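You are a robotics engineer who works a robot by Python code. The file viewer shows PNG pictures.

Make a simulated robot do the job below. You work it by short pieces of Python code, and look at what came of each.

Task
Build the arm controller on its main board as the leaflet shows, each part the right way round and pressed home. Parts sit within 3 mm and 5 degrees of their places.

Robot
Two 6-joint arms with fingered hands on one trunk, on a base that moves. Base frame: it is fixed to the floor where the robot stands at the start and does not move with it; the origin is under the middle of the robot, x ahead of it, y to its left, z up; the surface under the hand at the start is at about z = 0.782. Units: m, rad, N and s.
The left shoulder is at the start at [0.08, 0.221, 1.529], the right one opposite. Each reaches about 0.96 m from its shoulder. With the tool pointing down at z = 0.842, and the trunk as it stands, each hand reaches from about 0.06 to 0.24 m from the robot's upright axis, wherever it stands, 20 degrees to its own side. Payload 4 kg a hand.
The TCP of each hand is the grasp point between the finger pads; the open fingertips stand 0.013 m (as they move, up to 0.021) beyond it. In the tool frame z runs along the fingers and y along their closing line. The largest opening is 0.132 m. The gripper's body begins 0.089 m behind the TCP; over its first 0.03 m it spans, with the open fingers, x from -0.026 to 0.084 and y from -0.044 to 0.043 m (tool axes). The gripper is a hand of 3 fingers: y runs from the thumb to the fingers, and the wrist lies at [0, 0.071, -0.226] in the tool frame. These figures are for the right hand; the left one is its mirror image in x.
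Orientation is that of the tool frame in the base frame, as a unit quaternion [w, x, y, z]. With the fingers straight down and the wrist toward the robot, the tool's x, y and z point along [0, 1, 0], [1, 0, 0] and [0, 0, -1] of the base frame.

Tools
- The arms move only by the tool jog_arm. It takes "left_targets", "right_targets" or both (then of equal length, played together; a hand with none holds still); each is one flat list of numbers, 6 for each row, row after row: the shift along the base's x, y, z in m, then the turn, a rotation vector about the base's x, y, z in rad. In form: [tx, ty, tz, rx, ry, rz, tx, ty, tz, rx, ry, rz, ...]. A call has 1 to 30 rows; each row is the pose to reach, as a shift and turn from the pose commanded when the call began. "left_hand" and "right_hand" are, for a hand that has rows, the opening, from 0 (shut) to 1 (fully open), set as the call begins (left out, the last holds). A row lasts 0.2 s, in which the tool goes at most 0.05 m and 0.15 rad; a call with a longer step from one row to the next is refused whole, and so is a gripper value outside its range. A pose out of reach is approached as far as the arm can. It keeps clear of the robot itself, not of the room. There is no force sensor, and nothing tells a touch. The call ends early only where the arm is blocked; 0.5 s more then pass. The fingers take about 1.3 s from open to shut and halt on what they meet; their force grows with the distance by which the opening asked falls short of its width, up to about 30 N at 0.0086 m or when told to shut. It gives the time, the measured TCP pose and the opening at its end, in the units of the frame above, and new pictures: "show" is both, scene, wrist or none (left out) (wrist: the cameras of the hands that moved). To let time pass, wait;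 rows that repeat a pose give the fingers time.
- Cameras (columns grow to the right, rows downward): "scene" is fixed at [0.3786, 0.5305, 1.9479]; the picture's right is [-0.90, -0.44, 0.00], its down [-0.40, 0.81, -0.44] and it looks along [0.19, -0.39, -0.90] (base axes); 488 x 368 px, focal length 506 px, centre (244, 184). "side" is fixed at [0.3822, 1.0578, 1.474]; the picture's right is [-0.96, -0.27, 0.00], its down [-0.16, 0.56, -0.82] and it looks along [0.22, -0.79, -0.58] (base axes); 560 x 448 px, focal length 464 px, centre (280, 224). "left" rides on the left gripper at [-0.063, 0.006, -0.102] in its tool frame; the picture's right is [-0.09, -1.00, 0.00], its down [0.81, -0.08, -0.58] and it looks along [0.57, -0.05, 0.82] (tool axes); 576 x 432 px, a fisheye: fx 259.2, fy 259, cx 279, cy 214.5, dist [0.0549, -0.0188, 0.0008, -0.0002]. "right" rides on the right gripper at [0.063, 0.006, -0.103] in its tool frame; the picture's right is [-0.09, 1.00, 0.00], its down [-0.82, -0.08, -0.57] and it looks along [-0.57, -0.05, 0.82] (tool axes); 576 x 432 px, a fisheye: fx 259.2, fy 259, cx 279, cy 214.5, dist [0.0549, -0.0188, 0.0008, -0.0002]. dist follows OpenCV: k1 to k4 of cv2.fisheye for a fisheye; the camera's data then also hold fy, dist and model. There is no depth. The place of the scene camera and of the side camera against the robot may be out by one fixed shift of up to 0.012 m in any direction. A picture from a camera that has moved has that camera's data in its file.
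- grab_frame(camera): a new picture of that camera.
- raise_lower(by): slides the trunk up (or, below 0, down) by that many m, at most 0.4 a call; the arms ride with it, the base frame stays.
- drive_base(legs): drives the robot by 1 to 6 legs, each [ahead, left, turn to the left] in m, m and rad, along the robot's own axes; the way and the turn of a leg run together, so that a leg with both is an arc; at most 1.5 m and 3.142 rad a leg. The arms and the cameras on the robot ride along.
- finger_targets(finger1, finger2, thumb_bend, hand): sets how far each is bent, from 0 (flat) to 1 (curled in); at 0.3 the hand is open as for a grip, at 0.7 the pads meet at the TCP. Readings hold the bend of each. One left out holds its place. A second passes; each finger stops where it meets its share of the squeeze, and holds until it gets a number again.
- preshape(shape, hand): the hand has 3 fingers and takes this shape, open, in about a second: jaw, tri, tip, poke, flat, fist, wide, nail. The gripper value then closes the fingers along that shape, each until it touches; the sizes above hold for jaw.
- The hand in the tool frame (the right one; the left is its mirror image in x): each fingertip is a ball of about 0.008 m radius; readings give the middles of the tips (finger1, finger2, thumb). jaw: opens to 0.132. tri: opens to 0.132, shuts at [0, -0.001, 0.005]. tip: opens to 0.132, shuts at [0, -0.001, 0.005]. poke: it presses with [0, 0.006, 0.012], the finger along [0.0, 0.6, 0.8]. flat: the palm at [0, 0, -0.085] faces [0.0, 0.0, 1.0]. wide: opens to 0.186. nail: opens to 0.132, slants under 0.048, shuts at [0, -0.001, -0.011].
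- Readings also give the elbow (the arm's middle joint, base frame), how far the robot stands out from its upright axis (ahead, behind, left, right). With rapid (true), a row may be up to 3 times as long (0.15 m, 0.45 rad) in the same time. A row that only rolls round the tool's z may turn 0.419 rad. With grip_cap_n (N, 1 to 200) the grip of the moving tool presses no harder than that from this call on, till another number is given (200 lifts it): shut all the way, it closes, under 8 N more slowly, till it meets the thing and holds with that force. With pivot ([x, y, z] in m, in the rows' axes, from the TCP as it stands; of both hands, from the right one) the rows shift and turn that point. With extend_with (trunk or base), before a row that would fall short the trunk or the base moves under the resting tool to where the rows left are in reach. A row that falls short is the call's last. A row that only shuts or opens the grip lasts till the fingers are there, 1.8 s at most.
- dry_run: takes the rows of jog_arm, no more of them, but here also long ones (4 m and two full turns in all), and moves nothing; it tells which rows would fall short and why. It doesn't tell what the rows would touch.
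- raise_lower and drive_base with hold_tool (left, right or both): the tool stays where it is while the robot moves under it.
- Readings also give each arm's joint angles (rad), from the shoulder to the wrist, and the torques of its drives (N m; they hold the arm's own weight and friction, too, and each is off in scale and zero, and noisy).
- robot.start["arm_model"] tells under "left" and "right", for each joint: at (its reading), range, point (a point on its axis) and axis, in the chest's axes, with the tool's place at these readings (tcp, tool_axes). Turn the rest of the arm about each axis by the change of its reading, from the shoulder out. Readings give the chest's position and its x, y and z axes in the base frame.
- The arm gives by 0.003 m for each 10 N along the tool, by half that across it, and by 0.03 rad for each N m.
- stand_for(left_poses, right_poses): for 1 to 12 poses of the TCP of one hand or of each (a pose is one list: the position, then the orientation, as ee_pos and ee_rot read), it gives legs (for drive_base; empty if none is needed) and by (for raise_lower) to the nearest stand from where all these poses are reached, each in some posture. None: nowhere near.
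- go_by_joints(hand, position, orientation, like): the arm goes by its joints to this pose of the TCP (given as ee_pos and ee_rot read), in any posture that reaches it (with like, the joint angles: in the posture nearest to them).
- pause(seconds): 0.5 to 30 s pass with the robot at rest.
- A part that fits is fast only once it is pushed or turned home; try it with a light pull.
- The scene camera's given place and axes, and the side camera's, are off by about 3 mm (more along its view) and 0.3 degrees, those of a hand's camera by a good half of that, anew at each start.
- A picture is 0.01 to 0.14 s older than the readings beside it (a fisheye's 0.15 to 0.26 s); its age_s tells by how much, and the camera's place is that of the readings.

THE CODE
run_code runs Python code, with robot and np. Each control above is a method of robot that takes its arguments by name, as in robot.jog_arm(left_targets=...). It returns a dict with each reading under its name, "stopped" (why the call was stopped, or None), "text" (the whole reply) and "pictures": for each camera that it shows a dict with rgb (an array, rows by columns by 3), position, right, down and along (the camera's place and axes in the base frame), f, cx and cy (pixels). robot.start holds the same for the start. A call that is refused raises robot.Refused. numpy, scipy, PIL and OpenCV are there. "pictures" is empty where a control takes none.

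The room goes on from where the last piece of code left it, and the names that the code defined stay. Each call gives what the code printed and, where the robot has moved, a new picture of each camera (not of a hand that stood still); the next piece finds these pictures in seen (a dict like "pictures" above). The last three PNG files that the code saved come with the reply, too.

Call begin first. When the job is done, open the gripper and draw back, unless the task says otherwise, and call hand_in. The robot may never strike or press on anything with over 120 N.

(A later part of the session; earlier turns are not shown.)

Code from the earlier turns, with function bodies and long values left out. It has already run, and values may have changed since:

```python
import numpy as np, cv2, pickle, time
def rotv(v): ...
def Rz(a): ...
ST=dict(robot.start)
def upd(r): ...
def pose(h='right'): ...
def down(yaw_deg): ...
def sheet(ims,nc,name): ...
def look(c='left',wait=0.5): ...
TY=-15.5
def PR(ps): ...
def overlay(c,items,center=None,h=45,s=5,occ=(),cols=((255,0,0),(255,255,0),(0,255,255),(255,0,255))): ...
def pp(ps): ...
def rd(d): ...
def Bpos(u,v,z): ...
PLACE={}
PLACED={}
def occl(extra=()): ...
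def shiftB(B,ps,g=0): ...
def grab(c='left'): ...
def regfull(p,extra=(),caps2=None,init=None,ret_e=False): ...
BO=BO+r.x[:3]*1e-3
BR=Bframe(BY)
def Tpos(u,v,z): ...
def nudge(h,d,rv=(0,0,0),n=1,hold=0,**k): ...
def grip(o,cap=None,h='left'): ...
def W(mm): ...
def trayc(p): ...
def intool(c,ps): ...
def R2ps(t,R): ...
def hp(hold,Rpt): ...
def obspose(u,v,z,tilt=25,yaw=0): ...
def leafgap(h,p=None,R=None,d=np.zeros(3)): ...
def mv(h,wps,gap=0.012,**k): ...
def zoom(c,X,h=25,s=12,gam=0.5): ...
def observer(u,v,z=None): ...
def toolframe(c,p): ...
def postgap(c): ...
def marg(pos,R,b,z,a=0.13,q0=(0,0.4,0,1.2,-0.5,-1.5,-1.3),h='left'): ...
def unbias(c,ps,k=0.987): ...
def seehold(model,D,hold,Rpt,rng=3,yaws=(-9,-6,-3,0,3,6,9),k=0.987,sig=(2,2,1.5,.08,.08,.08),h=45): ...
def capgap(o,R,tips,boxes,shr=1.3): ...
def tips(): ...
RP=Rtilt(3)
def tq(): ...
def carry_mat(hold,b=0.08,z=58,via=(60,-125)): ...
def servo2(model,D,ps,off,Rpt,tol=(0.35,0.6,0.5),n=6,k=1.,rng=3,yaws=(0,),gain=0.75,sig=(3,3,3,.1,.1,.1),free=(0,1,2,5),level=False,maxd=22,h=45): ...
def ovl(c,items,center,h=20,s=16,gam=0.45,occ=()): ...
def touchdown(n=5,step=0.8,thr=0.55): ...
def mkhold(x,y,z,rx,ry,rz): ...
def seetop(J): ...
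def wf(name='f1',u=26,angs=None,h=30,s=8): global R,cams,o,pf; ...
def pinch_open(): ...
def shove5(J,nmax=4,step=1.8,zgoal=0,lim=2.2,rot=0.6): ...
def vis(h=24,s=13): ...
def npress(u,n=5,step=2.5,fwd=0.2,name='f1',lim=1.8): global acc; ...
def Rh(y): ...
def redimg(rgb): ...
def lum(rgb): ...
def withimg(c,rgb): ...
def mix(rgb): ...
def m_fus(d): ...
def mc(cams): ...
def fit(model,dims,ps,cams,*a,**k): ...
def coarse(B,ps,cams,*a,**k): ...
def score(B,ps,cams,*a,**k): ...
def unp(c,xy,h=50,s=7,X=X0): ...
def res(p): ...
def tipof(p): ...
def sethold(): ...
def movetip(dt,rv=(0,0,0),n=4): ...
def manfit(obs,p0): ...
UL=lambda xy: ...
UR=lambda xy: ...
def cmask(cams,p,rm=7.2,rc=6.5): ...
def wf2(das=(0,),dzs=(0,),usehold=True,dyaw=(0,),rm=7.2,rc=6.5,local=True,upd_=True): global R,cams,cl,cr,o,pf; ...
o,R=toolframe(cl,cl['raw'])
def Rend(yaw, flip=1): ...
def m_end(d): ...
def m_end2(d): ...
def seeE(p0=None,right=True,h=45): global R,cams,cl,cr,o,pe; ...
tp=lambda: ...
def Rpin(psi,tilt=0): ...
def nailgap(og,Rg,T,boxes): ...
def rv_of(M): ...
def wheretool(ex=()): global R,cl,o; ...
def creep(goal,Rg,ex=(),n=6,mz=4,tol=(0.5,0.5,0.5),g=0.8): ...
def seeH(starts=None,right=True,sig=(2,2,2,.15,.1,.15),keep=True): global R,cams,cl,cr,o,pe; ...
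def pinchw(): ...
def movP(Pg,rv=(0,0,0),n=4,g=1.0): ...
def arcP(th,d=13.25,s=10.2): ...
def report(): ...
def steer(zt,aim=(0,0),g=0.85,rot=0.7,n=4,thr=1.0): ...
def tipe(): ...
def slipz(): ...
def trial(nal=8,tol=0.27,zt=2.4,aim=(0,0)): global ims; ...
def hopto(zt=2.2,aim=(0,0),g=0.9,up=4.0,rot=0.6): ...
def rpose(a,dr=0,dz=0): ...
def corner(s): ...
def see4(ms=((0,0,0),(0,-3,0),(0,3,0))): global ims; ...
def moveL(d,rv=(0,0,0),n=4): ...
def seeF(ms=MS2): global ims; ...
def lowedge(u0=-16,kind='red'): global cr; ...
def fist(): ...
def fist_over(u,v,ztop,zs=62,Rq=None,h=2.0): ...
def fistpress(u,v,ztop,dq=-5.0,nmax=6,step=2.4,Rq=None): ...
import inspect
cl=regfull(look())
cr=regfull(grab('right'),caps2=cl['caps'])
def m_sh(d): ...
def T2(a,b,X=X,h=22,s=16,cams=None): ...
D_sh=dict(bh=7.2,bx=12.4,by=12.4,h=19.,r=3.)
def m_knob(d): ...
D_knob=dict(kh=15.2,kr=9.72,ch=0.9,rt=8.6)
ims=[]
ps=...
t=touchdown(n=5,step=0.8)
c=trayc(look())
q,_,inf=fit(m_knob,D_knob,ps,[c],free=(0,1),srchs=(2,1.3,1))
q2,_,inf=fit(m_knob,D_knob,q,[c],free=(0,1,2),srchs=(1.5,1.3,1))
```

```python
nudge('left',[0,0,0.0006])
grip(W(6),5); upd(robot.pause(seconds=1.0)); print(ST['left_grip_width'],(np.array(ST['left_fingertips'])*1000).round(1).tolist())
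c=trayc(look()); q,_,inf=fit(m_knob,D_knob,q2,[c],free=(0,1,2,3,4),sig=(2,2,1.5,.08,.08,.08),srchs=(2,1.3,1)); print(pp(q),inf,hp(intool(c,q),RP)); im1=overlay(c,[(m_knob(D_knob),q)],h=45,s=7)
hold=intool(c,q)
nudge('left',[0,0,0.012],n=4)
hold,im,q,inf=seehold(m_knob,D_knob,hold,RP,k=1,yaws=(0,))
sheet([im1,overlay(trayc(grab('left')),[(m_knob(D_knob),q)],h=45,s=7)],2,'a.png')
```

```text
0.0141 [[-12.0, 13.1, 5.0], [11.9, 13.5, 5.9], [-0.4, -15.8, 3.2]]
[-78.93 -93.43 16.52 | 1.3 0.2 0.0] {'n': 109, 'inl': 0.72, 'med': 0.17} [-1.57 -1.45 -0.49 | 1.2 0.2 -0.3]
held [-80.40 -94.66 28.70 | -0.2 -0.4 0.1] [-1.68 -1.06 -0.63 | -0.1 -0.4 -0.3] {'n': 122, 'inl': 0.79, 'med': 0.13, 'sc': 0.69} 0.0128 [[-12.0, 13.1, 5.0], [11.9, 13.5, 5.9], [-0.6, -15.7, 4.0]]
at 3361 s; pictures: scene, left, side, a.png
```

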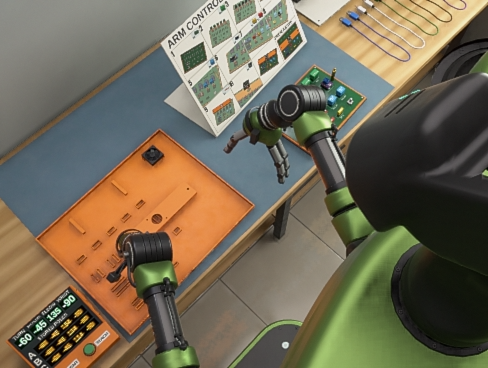

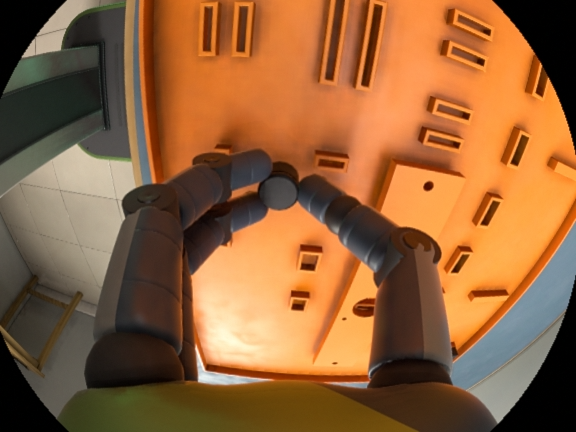

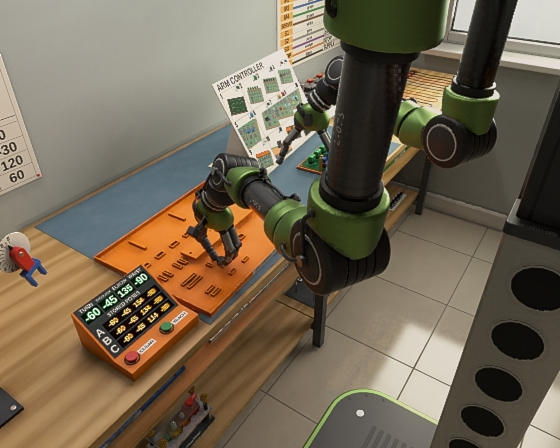

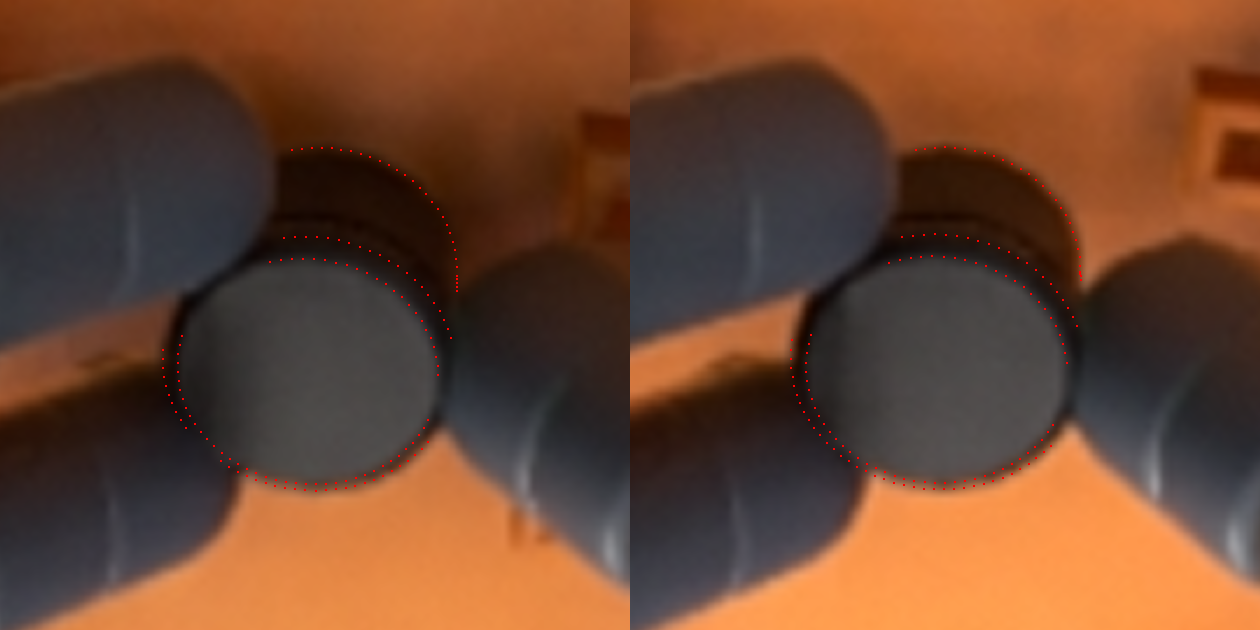

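```python
import dis
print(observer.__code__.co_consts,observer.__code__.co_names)
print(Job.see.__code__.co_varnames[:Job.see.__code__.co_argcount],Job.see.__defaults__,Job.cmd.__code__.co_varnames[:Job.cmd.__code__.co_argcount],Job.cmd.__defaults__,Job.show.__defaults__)
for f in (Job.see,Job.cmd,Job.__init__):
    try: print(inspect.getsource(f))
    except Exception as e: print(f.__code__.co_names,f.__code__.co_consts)
hold=mkhold(-1.0,-1.2,-1.2,0,-0.3,0); print(hold[0])
p,R=pose('left'); mv('left',[(p*[1,1,0]+[0,0,Tpos(0,0,52)[2]],R)],step=0.01)
carry_mat(hold,b=0.02,z=52)
hold,im,q,inf=seehold(m_knob,D_knob,hold,RP,k=1,yaws=(0,),rng=2); sheet([im],1,'a.png')
```

```text
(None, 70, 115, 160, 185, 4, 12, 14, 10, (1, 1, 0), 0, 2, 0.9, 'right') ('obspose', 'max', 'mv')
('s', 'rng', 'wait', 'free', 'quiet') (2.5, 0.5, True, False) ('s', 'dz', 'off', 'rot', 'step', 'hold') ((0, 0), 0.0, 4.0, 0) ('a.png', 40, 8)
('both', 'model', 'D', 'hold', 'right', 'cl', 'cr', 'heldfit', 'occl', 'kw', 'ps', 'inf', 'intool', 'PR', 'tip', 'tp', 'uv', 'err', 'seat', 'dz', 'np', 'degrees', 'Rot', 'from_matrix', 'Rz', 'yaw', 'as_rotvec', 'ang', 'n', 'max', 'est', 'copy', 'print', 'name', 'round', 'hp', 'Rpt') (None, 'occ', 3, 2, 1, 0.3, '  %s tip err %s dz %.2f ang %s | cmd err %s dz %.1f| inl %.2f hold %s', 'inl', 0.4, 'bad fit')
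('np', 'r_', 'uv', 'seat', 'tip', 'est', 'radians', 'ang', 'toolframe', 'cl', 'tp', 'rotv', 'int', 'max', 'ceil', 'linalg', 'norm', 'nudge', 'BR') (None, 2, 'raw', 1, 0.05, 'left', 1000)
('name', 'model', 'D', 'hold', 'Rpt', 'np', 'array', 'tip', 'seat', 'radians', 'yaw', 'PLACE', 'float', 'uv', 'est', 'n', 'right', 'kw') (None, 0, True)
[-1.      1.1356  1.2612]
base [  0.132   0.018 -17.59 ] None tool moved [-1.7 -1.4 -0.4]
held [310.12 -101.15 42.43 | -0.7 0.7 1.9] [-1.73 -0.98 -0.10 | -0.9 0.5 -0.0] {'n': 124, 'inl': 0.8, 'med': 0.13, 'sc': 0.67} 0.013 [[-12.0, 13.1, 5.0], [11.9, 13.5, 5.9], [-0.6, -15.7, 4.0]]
at 3382 s; pictures: scene, right, left, side, a.png
```

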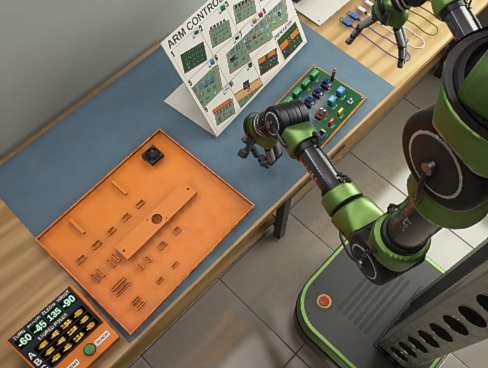

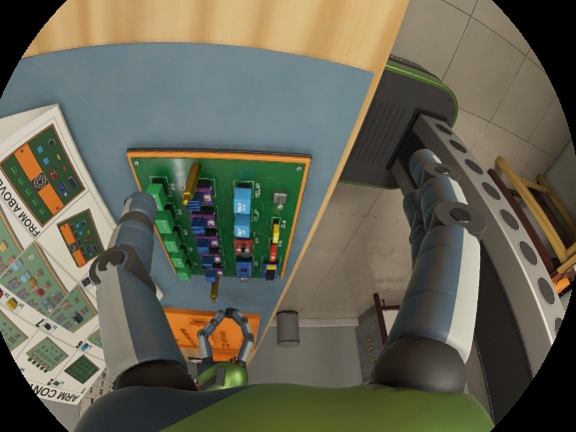

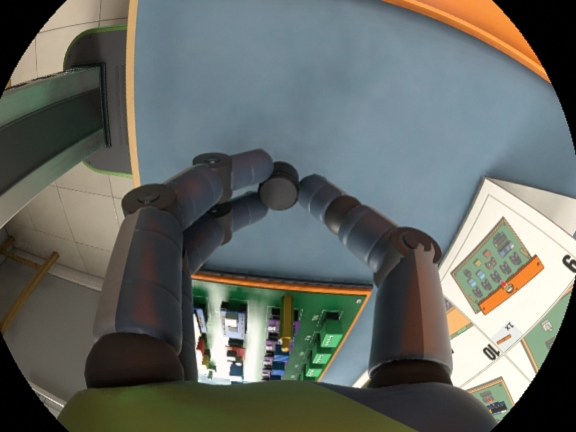

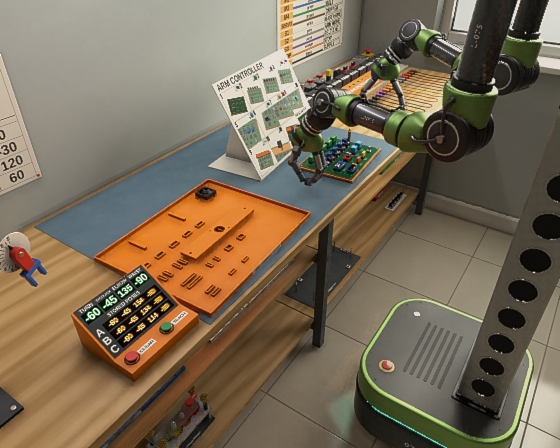

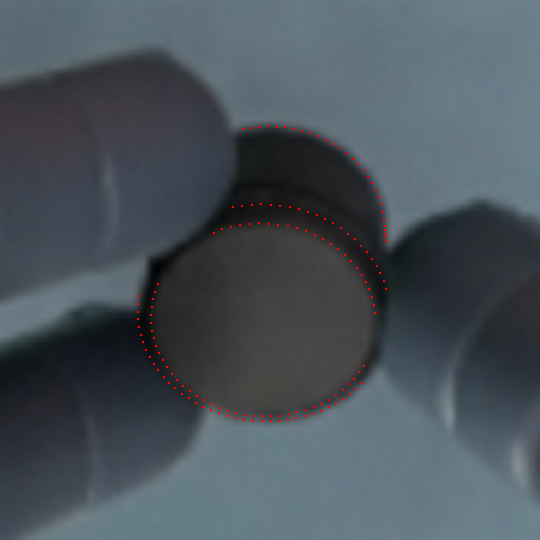

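```python
hold=mkhold(-1.3,-1.1,-0.7,-0.4,0.2,0)
T=np.array(ST['left_fingertips']); To=T.copy(); To[:2,1]+=0.004; To[2,1]-=0.004
for yaw in(0,15,30,45):
    R_=Rz(np.radians(yaw))@hold[1].T
    for zt in(23,28):
        o_=np.array([*PLACE['knob'],zt])-R_@hold[0]
        print(yaw,zt,capgap(o_,R_,T,occl()),capgap(o_,R_,To,occl()),nailgap(o_,R_,To,occl()),round(marg(Bpos(*o_),BR@R_,0.018,1.48)[0],2))
print([ (np.round(b['c'],1).tolist(),np.round(b['h'],1).tolist()) for b in PLACED['r1']])
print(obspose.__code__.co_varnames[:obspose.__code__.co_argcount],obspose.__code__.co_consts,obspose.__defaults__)
dis.dis(observer)
```

```text
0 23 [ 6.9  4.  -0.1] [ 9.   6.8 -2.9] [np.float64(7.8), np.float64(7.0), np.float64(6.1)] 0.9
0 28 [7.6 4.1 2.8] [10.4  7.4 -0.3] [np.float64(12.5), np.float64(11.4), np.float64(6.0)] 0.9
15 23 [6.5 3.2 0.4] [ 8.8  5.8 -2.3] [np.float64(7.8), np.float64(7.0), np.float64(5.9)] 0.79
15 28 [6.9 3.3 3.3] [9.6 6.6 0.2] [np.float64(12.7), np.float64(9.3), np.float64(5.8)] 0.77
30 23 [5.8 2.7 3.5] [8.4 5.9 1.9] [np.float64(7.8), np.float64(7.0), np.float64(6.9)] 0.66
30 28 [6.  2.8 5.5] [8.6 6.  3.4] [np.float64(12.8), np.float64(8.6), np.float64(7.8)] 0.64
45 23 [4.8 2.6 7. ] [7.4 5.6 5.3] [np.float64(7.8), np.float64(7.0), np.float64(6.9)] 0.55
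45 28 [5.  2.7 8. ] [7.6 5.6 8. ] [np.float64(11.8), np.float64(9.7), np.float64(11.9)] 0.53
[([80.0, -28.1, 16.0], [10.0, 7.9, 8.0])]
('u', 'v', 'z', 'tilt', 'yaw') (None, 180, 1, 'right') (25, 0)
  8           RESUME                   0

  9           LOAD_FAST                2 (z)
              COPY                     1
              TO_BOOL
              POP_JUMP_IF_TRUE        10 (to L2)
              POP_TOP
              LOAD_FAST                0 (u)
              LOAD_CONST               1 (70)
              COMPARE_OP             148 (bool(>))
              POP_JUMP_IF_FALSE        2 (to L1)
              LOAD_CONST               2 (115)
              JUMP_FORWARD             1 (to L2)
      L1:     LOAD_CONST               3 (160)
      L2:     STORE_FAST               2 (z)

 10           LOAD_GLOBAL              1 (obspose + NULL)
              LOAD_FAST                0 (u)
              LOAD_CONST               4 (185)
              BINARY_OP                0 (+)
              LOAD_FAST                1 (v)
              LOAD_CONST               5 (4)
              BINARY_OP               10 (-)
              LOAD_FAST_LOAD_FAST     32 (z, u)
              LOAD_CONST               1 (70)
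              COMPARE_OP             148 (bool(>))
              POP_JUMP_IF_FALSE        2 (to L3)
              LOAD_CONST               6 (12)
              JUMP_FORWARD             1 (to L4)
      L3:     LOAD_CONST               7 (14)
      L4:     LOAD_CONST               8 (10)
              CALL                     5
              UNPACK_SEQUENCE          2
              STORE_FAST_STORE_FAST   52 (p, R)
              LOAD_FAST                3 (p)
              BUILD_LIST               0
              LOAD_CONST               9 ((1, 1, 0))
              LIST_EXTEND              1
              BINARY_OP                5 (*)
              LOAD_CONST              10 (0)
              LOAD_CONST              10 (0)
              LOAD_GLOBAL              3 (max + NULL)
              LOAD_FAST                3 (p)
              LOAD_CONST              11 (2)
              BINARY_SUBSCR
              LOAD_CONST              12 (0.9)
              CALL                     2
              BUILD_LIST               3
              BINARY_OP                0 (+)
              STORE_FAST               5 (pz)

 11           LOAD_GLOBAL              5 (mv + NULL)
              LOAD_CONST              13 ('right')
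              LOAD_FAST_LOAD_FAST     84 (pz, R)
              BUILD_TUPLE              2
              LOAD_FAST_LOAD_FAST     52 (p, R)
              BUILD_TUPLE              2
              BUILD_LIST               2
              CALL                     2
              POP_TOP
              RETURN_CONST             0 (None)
at 3382 s; pictures: none, as the robot has not moved
```

```python
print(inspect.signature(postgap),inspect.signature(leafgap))
print([ (np.round(b['c'],1).tolist(),np.round(b['h'],1).tolist()) for b in occl() if np.hypot(b['c'][0]-80,b['c'][1]+66)<20])
YK=35
Rk=Rz(np.radians(YK))@hold[1].T
p,R0=pose('left'); zc=Bpos(0,0,70)[2]
mv('left',[(p*[1,1,0]+[0,0,zc],R0),(Bpos(76,-66,70),BR@hold[1].T)],step=0.02); mv('left',[(Bpos(76,-66,55),BR@Rk)],step=0.02,astep=0.07)
for az,z in[(10,115),(20,150),(30,160),(30,170)]:
    a=np.radians(az); pr,Rr=obspose(76+185*np.cos(a),-66+185*np.sin(a),z,14,az)
    ob=BR.T@(pr-BO)*1000; Rb=BR.T@Rr; tp_=[(ob+Rb@t*1000).round(0).tolist() for t in np.array(ST['right_fingertips'])]
    print(az,z,ob.round(0),tp_,round(marg(pr,Rr,0.018,1.48,q0=ST['right_joint angles'],h='right')[0],2))
```

```text
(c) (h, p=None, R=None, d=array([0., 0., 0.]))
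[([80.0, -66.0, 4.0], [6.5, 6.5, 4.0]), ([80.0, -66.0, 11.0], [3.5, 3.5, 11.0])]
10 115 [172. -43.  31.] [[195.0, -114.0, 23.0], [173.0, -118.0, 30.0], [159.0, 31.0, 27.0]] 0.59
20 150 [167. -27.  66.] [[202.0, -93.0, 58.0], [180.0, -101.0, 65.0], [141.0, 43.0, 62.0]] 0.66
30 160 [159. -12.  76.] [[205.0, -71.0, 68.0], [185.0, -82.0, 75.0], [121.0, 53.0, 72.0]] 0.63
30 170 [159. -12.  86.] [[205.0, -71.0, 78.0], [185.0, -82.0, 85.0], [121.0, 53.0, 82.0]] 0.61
at 3389 s; pictures: scene, left, side
```

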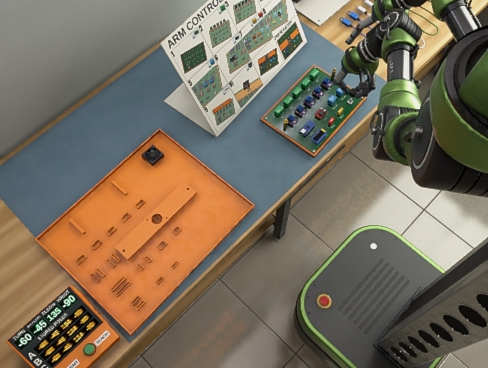

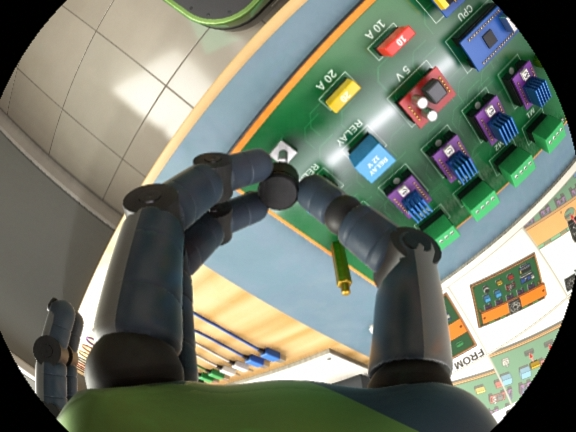

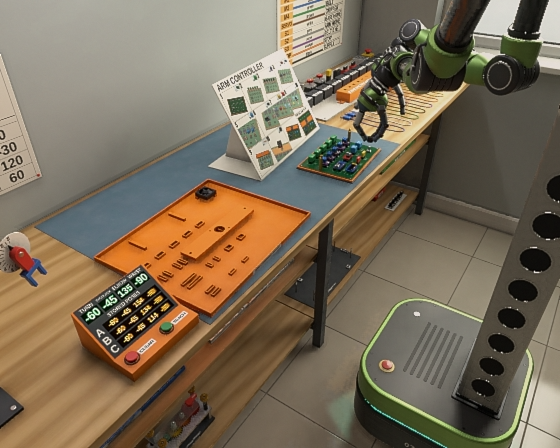

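```python
OC_names=[n for n in occl.__code__.co_names]; print(OC_names)
a=np.radians(20); pr,Rr=obspose(76+190*np.cos(a),-66+190*np.sin(a),135,14,20); print(leafgap('right',pr,Rr))
mv('right',[(pr*[1,1,0]+[0,0,0.9],Rr),(pr,Rr)])
for n in OC_names:
    v=globals().get(n)
    if isinstance(v,list):
        for b in v:
            if isinstance(b,dict) and np.hypot(b['c'][0]-80,b['c'][1]+66)<1: print('fix',n,b); b['c'][0]=76.; b['c'][2]=min(b['c'][2],9.5); b['h'][2]=min(b['h'][2],9.5)
print([ (np.round(b['c'],1).tolist(),np.round(b['h'],1).tolist()) for b in occl() if np.hypot(b['c'][0]-80,b['c'][1]+66)<20])
J=Job('knob',m_knob,D_knob,hold,RP,-15.2,23.0,yaw=YK)
J.see(rng=3); J.cmd(17,rot=0.8); J.n=0; J.see()
q,d,inf=fit(m_knob,D_knob,J.ps,[J.cl,J.cr],free=(0,1,2,3,4),fd=('kh','kr','rt'),occ=occl(),srchs=(2,1.5,1,1)); print(pp(q),rd(d),inf)
sheet([overlay(c,[(m_knob(d),q),(m_sh(D_sh),np.r_[PLACE['knob'],0,0,0,0])],center=np.array([76,-66,27.]),h=40,s=9) for c in(J.cl,J.cr)],2,'a.png')
```

```text
['FIXED', 'PLACED', 'values', 'list']
0.1163759256419052
fix FIXED {'c': array([ 80., -66.,   4.]), 'h': array([6.5, 6.5, 4. ]), 'use': 'none'}
fix FIXED {'c': array([ 80., -66.,  11.]), 'h': array([ 3.5,  3.5, 11. ]), 'use': 'none', 'cyl': True}
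[([76.0, -66.0, 4.0], [6.5, 6.5, 4.0]), ([76.0, -66.0, 9.5], [3.5, 3.5, 9.5])]
  knob tip err [ 1.79 -0.29] dz 28.88 ang [ 1.3 -0.1 -0.5] | cmd err [ 1.79 -0.29] dz 28.9| inl 0.71 hold [-0.88 -1.09 -2.49 | 0.5 -1.1 -0.0]
  knob tip err [2.51 1.53] dz 17.45 ang [-2.3  5.8 -0. ] | cmd err [2.51 1.53] dz 17.4| inl 0.75 hold [0.36 -1.42 -2.73 | 1.5 5.3 -0.0]
[76.83 -65.06 40.50 | 1.4 5.8 35.0] {'kh': 15.23, 'kr': 9.66, 'ch': 0.9, 'rt': 8.88} {'n': 184, 'inl': 0.77, 'med': 0.16}
at 3392 s; pictures: scene, right, left, side, a.png
```

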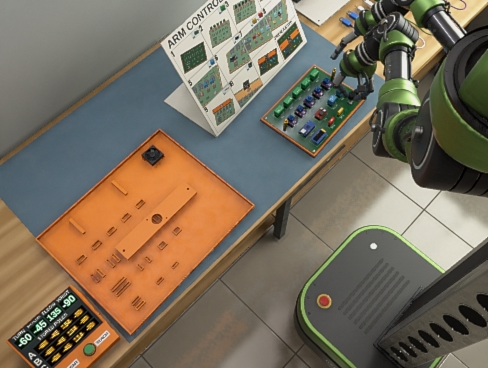

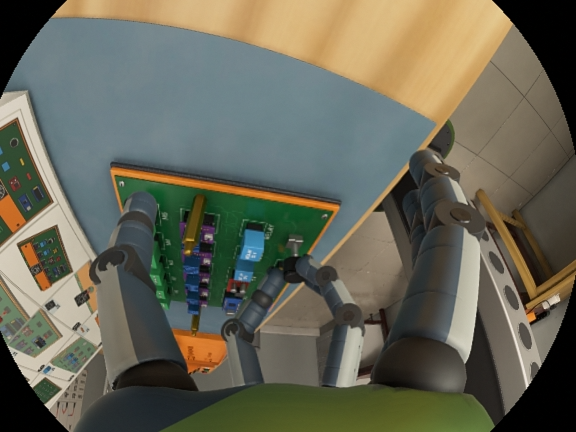

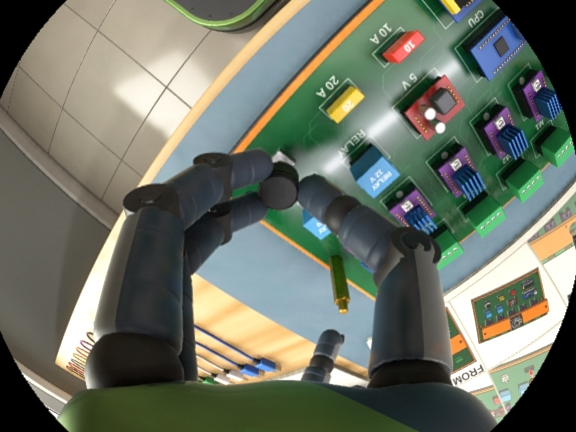

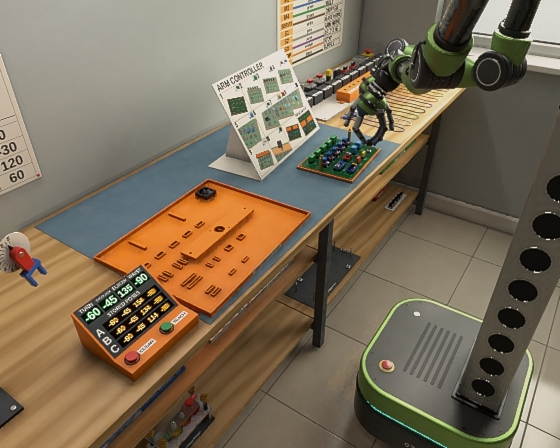

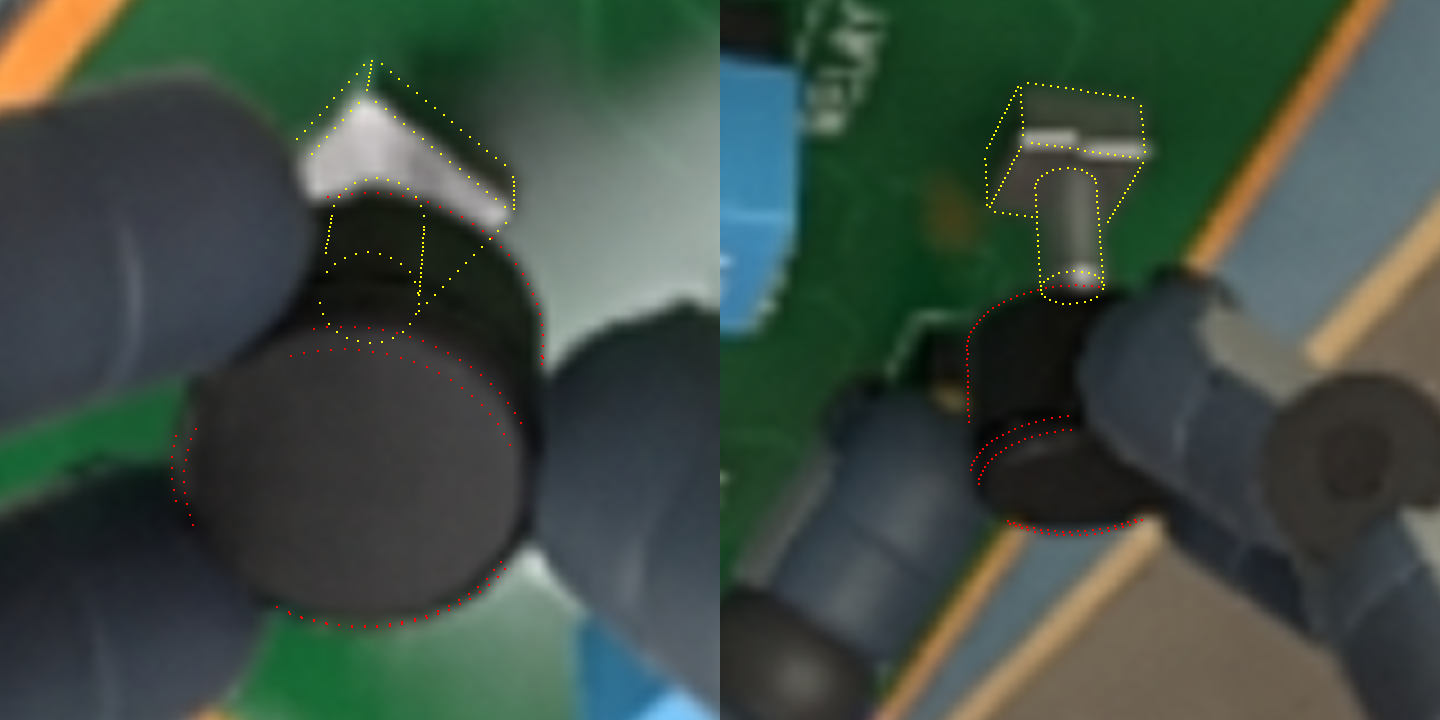

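```python
hold0=mkhold(-1.0,-1.1,-1.5,-0.3,0.1,0)
def knobfit(cams,hold,free=(0,1,2),fd=(),sig=(3,3,3,.02,.02,.02)):
    o,R=toolframe(cams[0],cams[0]['raw']); p0=R2ps(o+R@hold[0],R@hold[1])
    q,d,inf=fit(m_knob,D_knob,p0,cams,free=free,fd=fd,sig=sig,occ=occl(),srchs=(1.5,1.2,1,0.8)); h_=intool(cams[0],q); tip=q[:3]+PR(q)@[0,0,-d['kh']]
    print(pp(q),'tip',(tip-np.r_[PLACE['knob'],19]).round(2),hp(h_,RP),rd(d) if fd else '',inf); return q,h_
cams=[J.cl,J.cr]
q,h_=knobfit(cams,hold0); knobfit(cams,hold0,fd=('kh','kr','rt')); knobfit(cams,hold0,free=(0,1,2,3,4)); knobfit(cams[:1],hold0,free=(0,1))
print('tool',toolframe(J.cl,J.cl['raw'])[0].round(2))
sheet([ovl(c,[(m_knob(D_knob),q)],q[:3]-[0,0,7],h=30,s=12,gam=0.4) for c in cams]+[zoom(c,q[:3]-[0,0,7],h=30,s=12,gam=0.4) for c in cams],2,'a.png')
```

```text
[75.72 -65.52 40.59 | -0.4 1.0 35.0] tip [-0.38  0.3   6.39] [-0.83 -1.04 -2.62 | -0.3 0.1 -0.0]  {'n': 187, 'inl': 0.75, 'med': 0.27}
[75.98 -65.35 40.77 | -0.4 1.0 35.0] tip [-0.13  0.46  6.11] [-0.54 -1.06 -2.43 | -0.3 0.1 -0.0] {'kh': 15.66, 'kr': 9.8, 'ch': 0.9, 'rt': 8.97} {'n': 184, 'inl': 0.76, 'med': 0.2}
[75.75 -65.56 40.62 | 0.2 0.4 35.0] tip [-0.31  0.47  6.42] [-0.84 -1.10 -2.58 | 0.3 -0.5 0.0]  {'n': 185, 'inl': 0.74, 'med': 0.22}
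[75.32 -65.85 41.70 | -0.4 1.0 35.0] tip [-0.78 -0.03  7.51] [-1.37 -1.09 -1.51 | -0.3 0.1 -0.0]  {'n': 96, 'inl': 0.68, 'med': 0.22}
tool [ 75.84 -64.16  43.19]
at 3392 s; pictures: a.png
```

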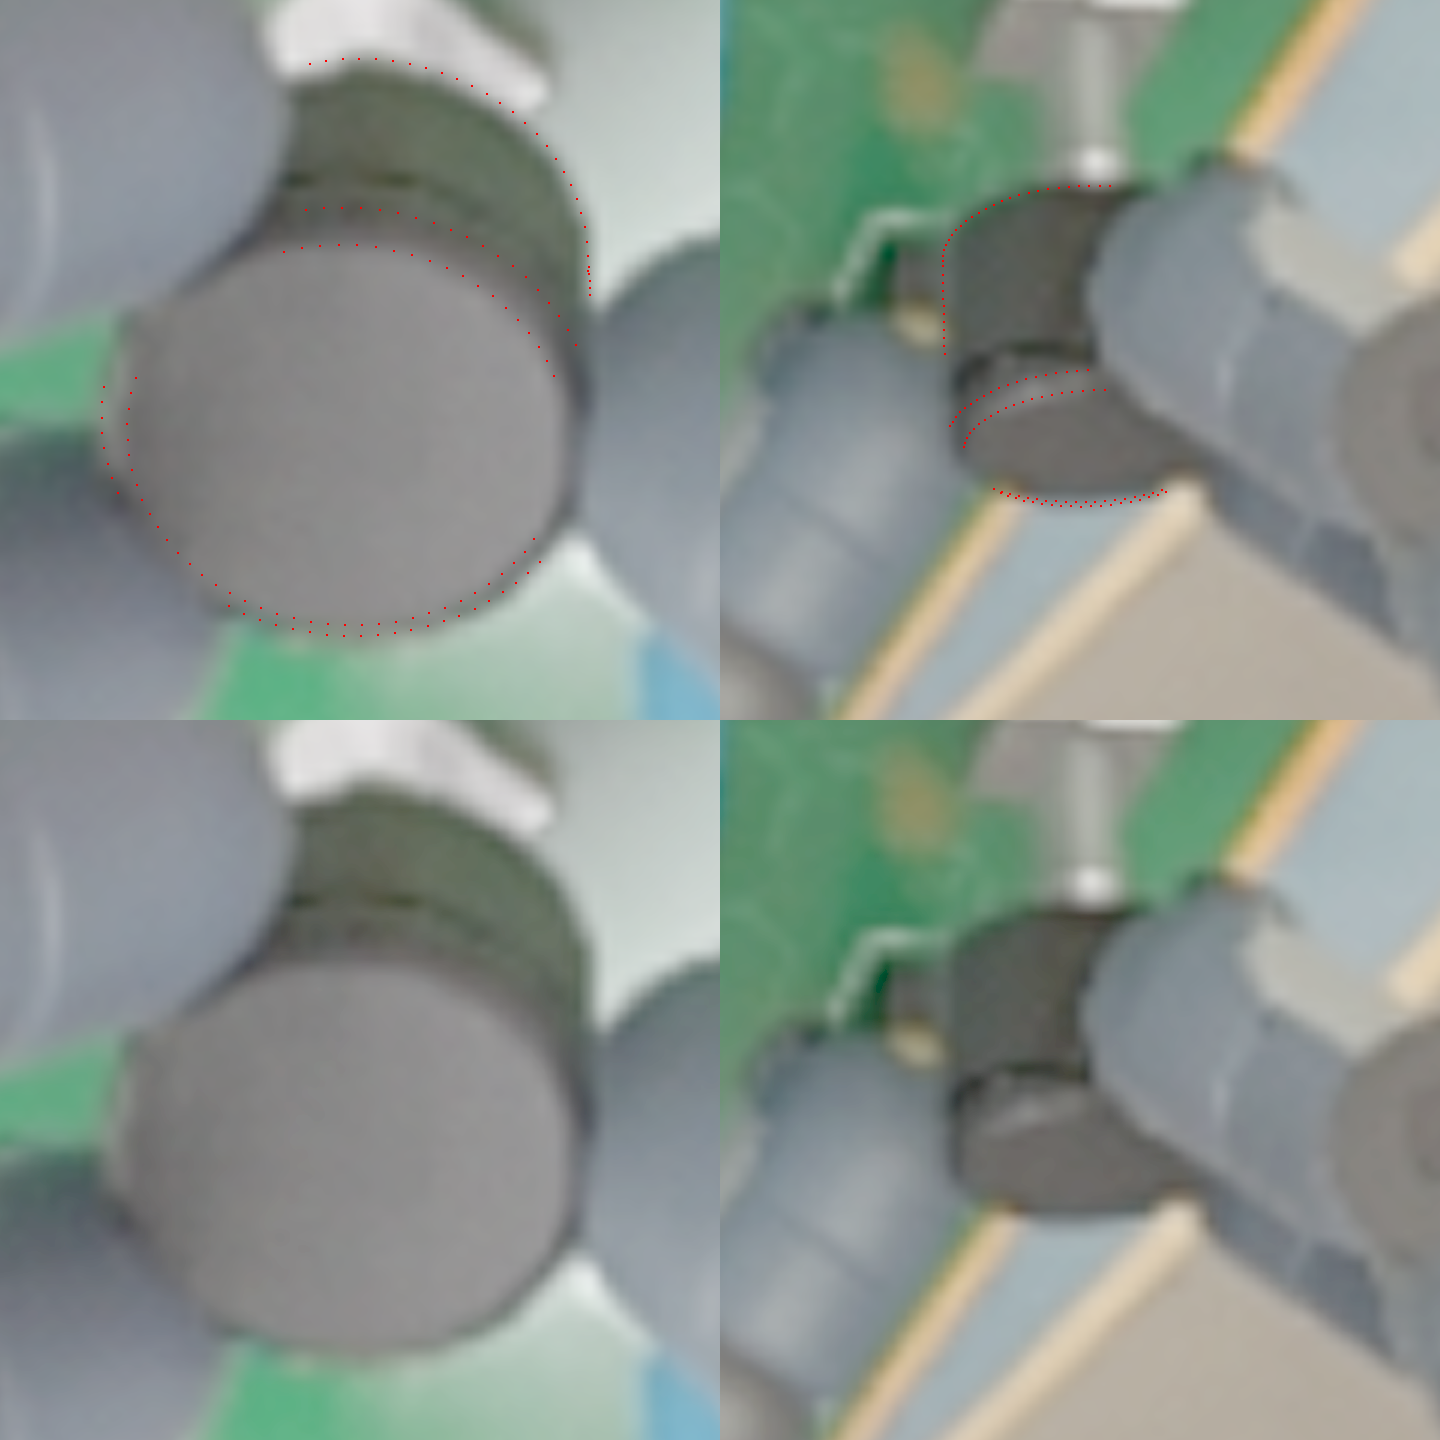

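```python
D_knob=dict(kh=15.8,kr=9.85,ch=1.0,rt=8.95)
hk=mkhold(-0.55,-1.06,-2.45,-0.2,-0.1,0)
Rk=Rz(np.radians(YK))@hk[1].T
def ksee(st=True,fd=()):
    global cl,cr,o,R,qk,hk2,ktip
    ex=shiftB(m_knob(D_knob),np.r_[PLACE['knob'],kz[0]+15.8,0,0,0],1.5)
    cl=regfull(look(),ex); o,R=toolframe(cl,cl['raw']); Rp=R@hk[1]; ktip=o+R@hk[0]+Rp@[0,0,-15.8]; kz[0]=ktip[2]
    print('rigid tip',(ktip-np.r_[PLACE['knob'],19]).round(2),'tilt',np.degrees(rv_of(Rp@Rz(np.radians(YK)).T)).round(1),'tq',tq().round(1),tips())
    if st:
        cr=regfull(grab('right'),ex,caps2=cl['caps']); print('   ',end=''); qk,hk2=knobfit([cl,cr],hk,free=(0,1,2,3,4),fd=fd)
kz=[25.]
def kgo(h,g=0.85,rot=0.6,off=(0,0)):
    d=np.r_[np.array(PLACE['knob'])+off,19+h]-ktip; d[:2]*=g; rv=rv_of(Rk@R.T)*rot; rv*=np.abs(rv)>0.006; arm=ktip-o; d=d-(rotv(rv)@arm-arm)
    nudge('left',BR@d/1000,BR@rv,n=max(2,int(abs(d[2])/1.2)))
ksee(False); kgo(2.5); ksee(); kgo(1.6); ksee()
```

```text
rigid tip [-0.02  0.45  5.97] tilt [-0.7  0.5  0. ] tq [17.6  7.1] [[13.1, 5.0], [13.5, 5.9], [-15.7, 4.0]]
rigid tip [ 0.87 -0.97  1.55] tilt [-0.4  0.2  0. ] tq [17.6  7.3] [[13.1, 5.0], [13.5, 5.9], [-15.7, 4.0]]
   [76.84 -66.95 36.51 | -0.2 -0.3 35.0] tip [ 0.98 -0.9   1.71] [-0.60 -1.08 -2.29 | -0.1 -0.7 -0.0]  {'n': 188, 'inl': 0.79, 'med': 0.2}
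rigid tip [-0.81  0.44  1.79] tilt [-0.4  0.2  0. ] tq [17.8  7.1] [[12.9, 3.4], [13.5, 5.9], [-15.7, 4.0]]
   [75.23 -65.39 37.03 | -0.6 2.3 35.0] tip [-1.15  0.16  2.24] [-0.47 -1.00 -2.01 | -0.5 1.8 -0.0]  {'n': 183, 'inl': 0.71, 'med': 0.16}
at 3395 s; pictures: scene, left, side
```

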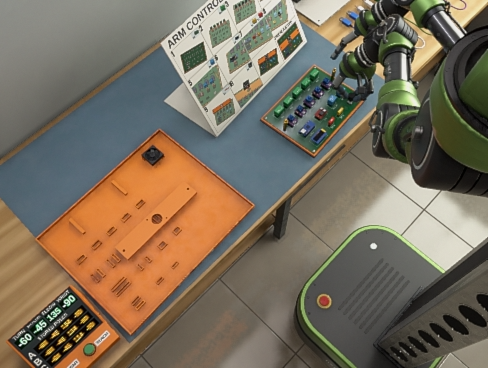

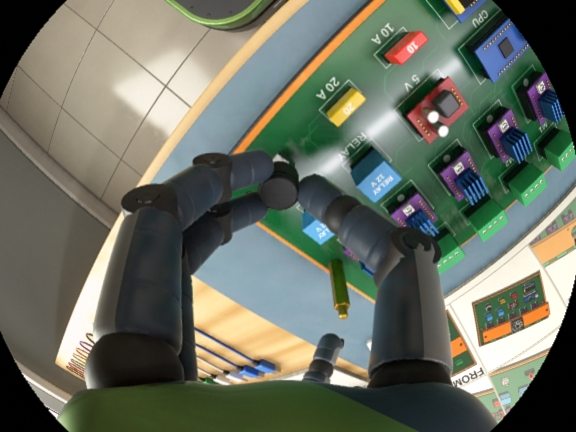

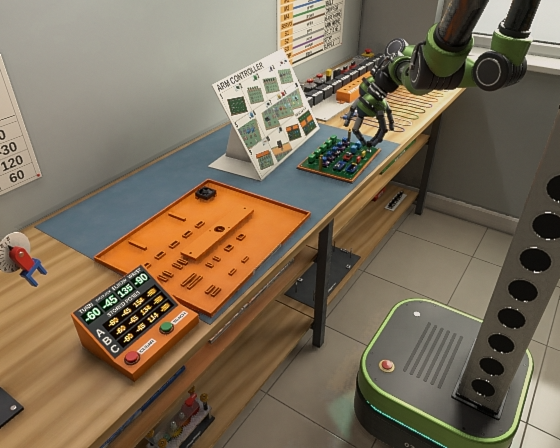

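```python
def crop(c,x0=235,y0=140,w=90,s=8,gam=0.45):
    im=np.array(c['rgb'] if 'rgb' in c else c['raw']['rgb'])[y0:y0+w,x0:x0+w].astype(float)/255
    im=cv2.resize(im.astype(np.float32),None,fx=s,fy=s,interpolation=cv2.INTER_CUBIC).clip(0,1)**gam*255
    im=im.astype(np.uint8); im[::80,::4]=(255,0,0); im[::4,::80]=(255,0,0); return im
import cv2
sheet([crop(J.cl),crop(cl),ovl(cr,[(m_knob(D_knob),qk),(m_sh(D_sh),np.r_[PLACE['knob'],0,0,0,0])],np.array([76,-66,22.]),h=30,s=12,gam=0.4),zoom(cr,np.array([76,-66,22.]),h=30,s=12,gam=0.4)],2,'a.png')
```

```text
at 3395 s; pictures: a.png
```

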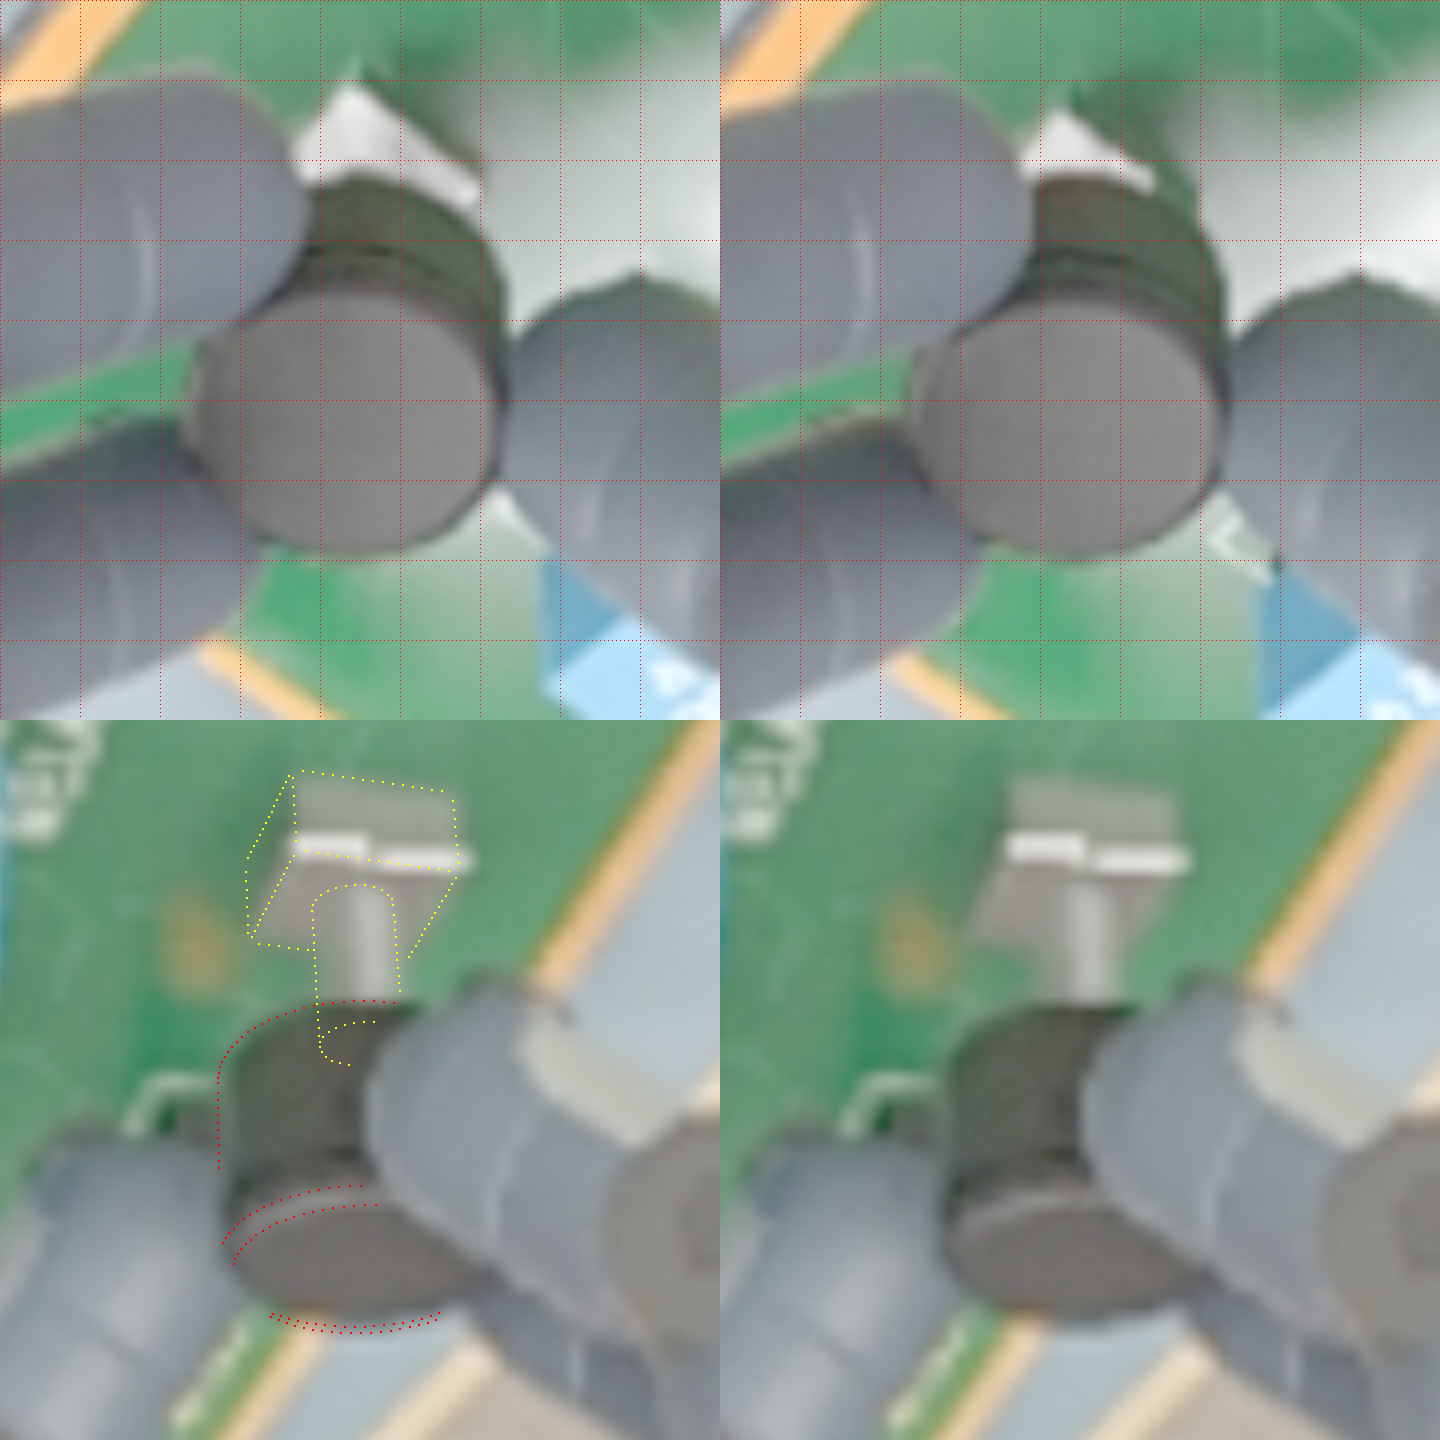

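```python
c_prev=cl; nudge('left',[0,0,0.003],n=3); ksee()
print('   ',end=''); knobfit([cl,cr],hk,free=(0,1,2,3,4),sig=(3,3,3,.06,.06,.02))
sheet([crop(J.cl),crop(cl),ovl(cr,[(m_knob(D_knob),qk),(m_sh(D_sh),np.r_[PLACE['knob'],0,0,0,0])],np.array([76,-66,22.]),h=30,s=12,gam=0.4),zoom(cr,np.array([76,-66,22.]),h=30,s=12,gam=0.4)],2,'a.png')
```

```text
rigid tip [-0.45  0.68  4.23] tilt [-0.4  0.2  0. ] tq [17.6  7. ] [[12.8, 4.4], [13.5, 5.9], [-15.7, 4.0]]
   [75.52 -65.28 39.26 | -0.3 0.5 35.0] tip [-0.5   0.63  4.46] [-0.59 -1.07 -2.22 | -0.2 -0.0 0.0]  {'n': 180, 'inl': 0.77, 'med': 0.19}
   [75.52 -65.28 39.25 | -0.3 0.5 35.0] tip [-0.49  0.64  4.45] [-0.59 -1.07 -2.23 | -0.2 -0.0 0.0]  {'n': 179, 'inl': 0.77, 'med': 0.19}
at 3397 s; pictures: scene, side, a.png
```

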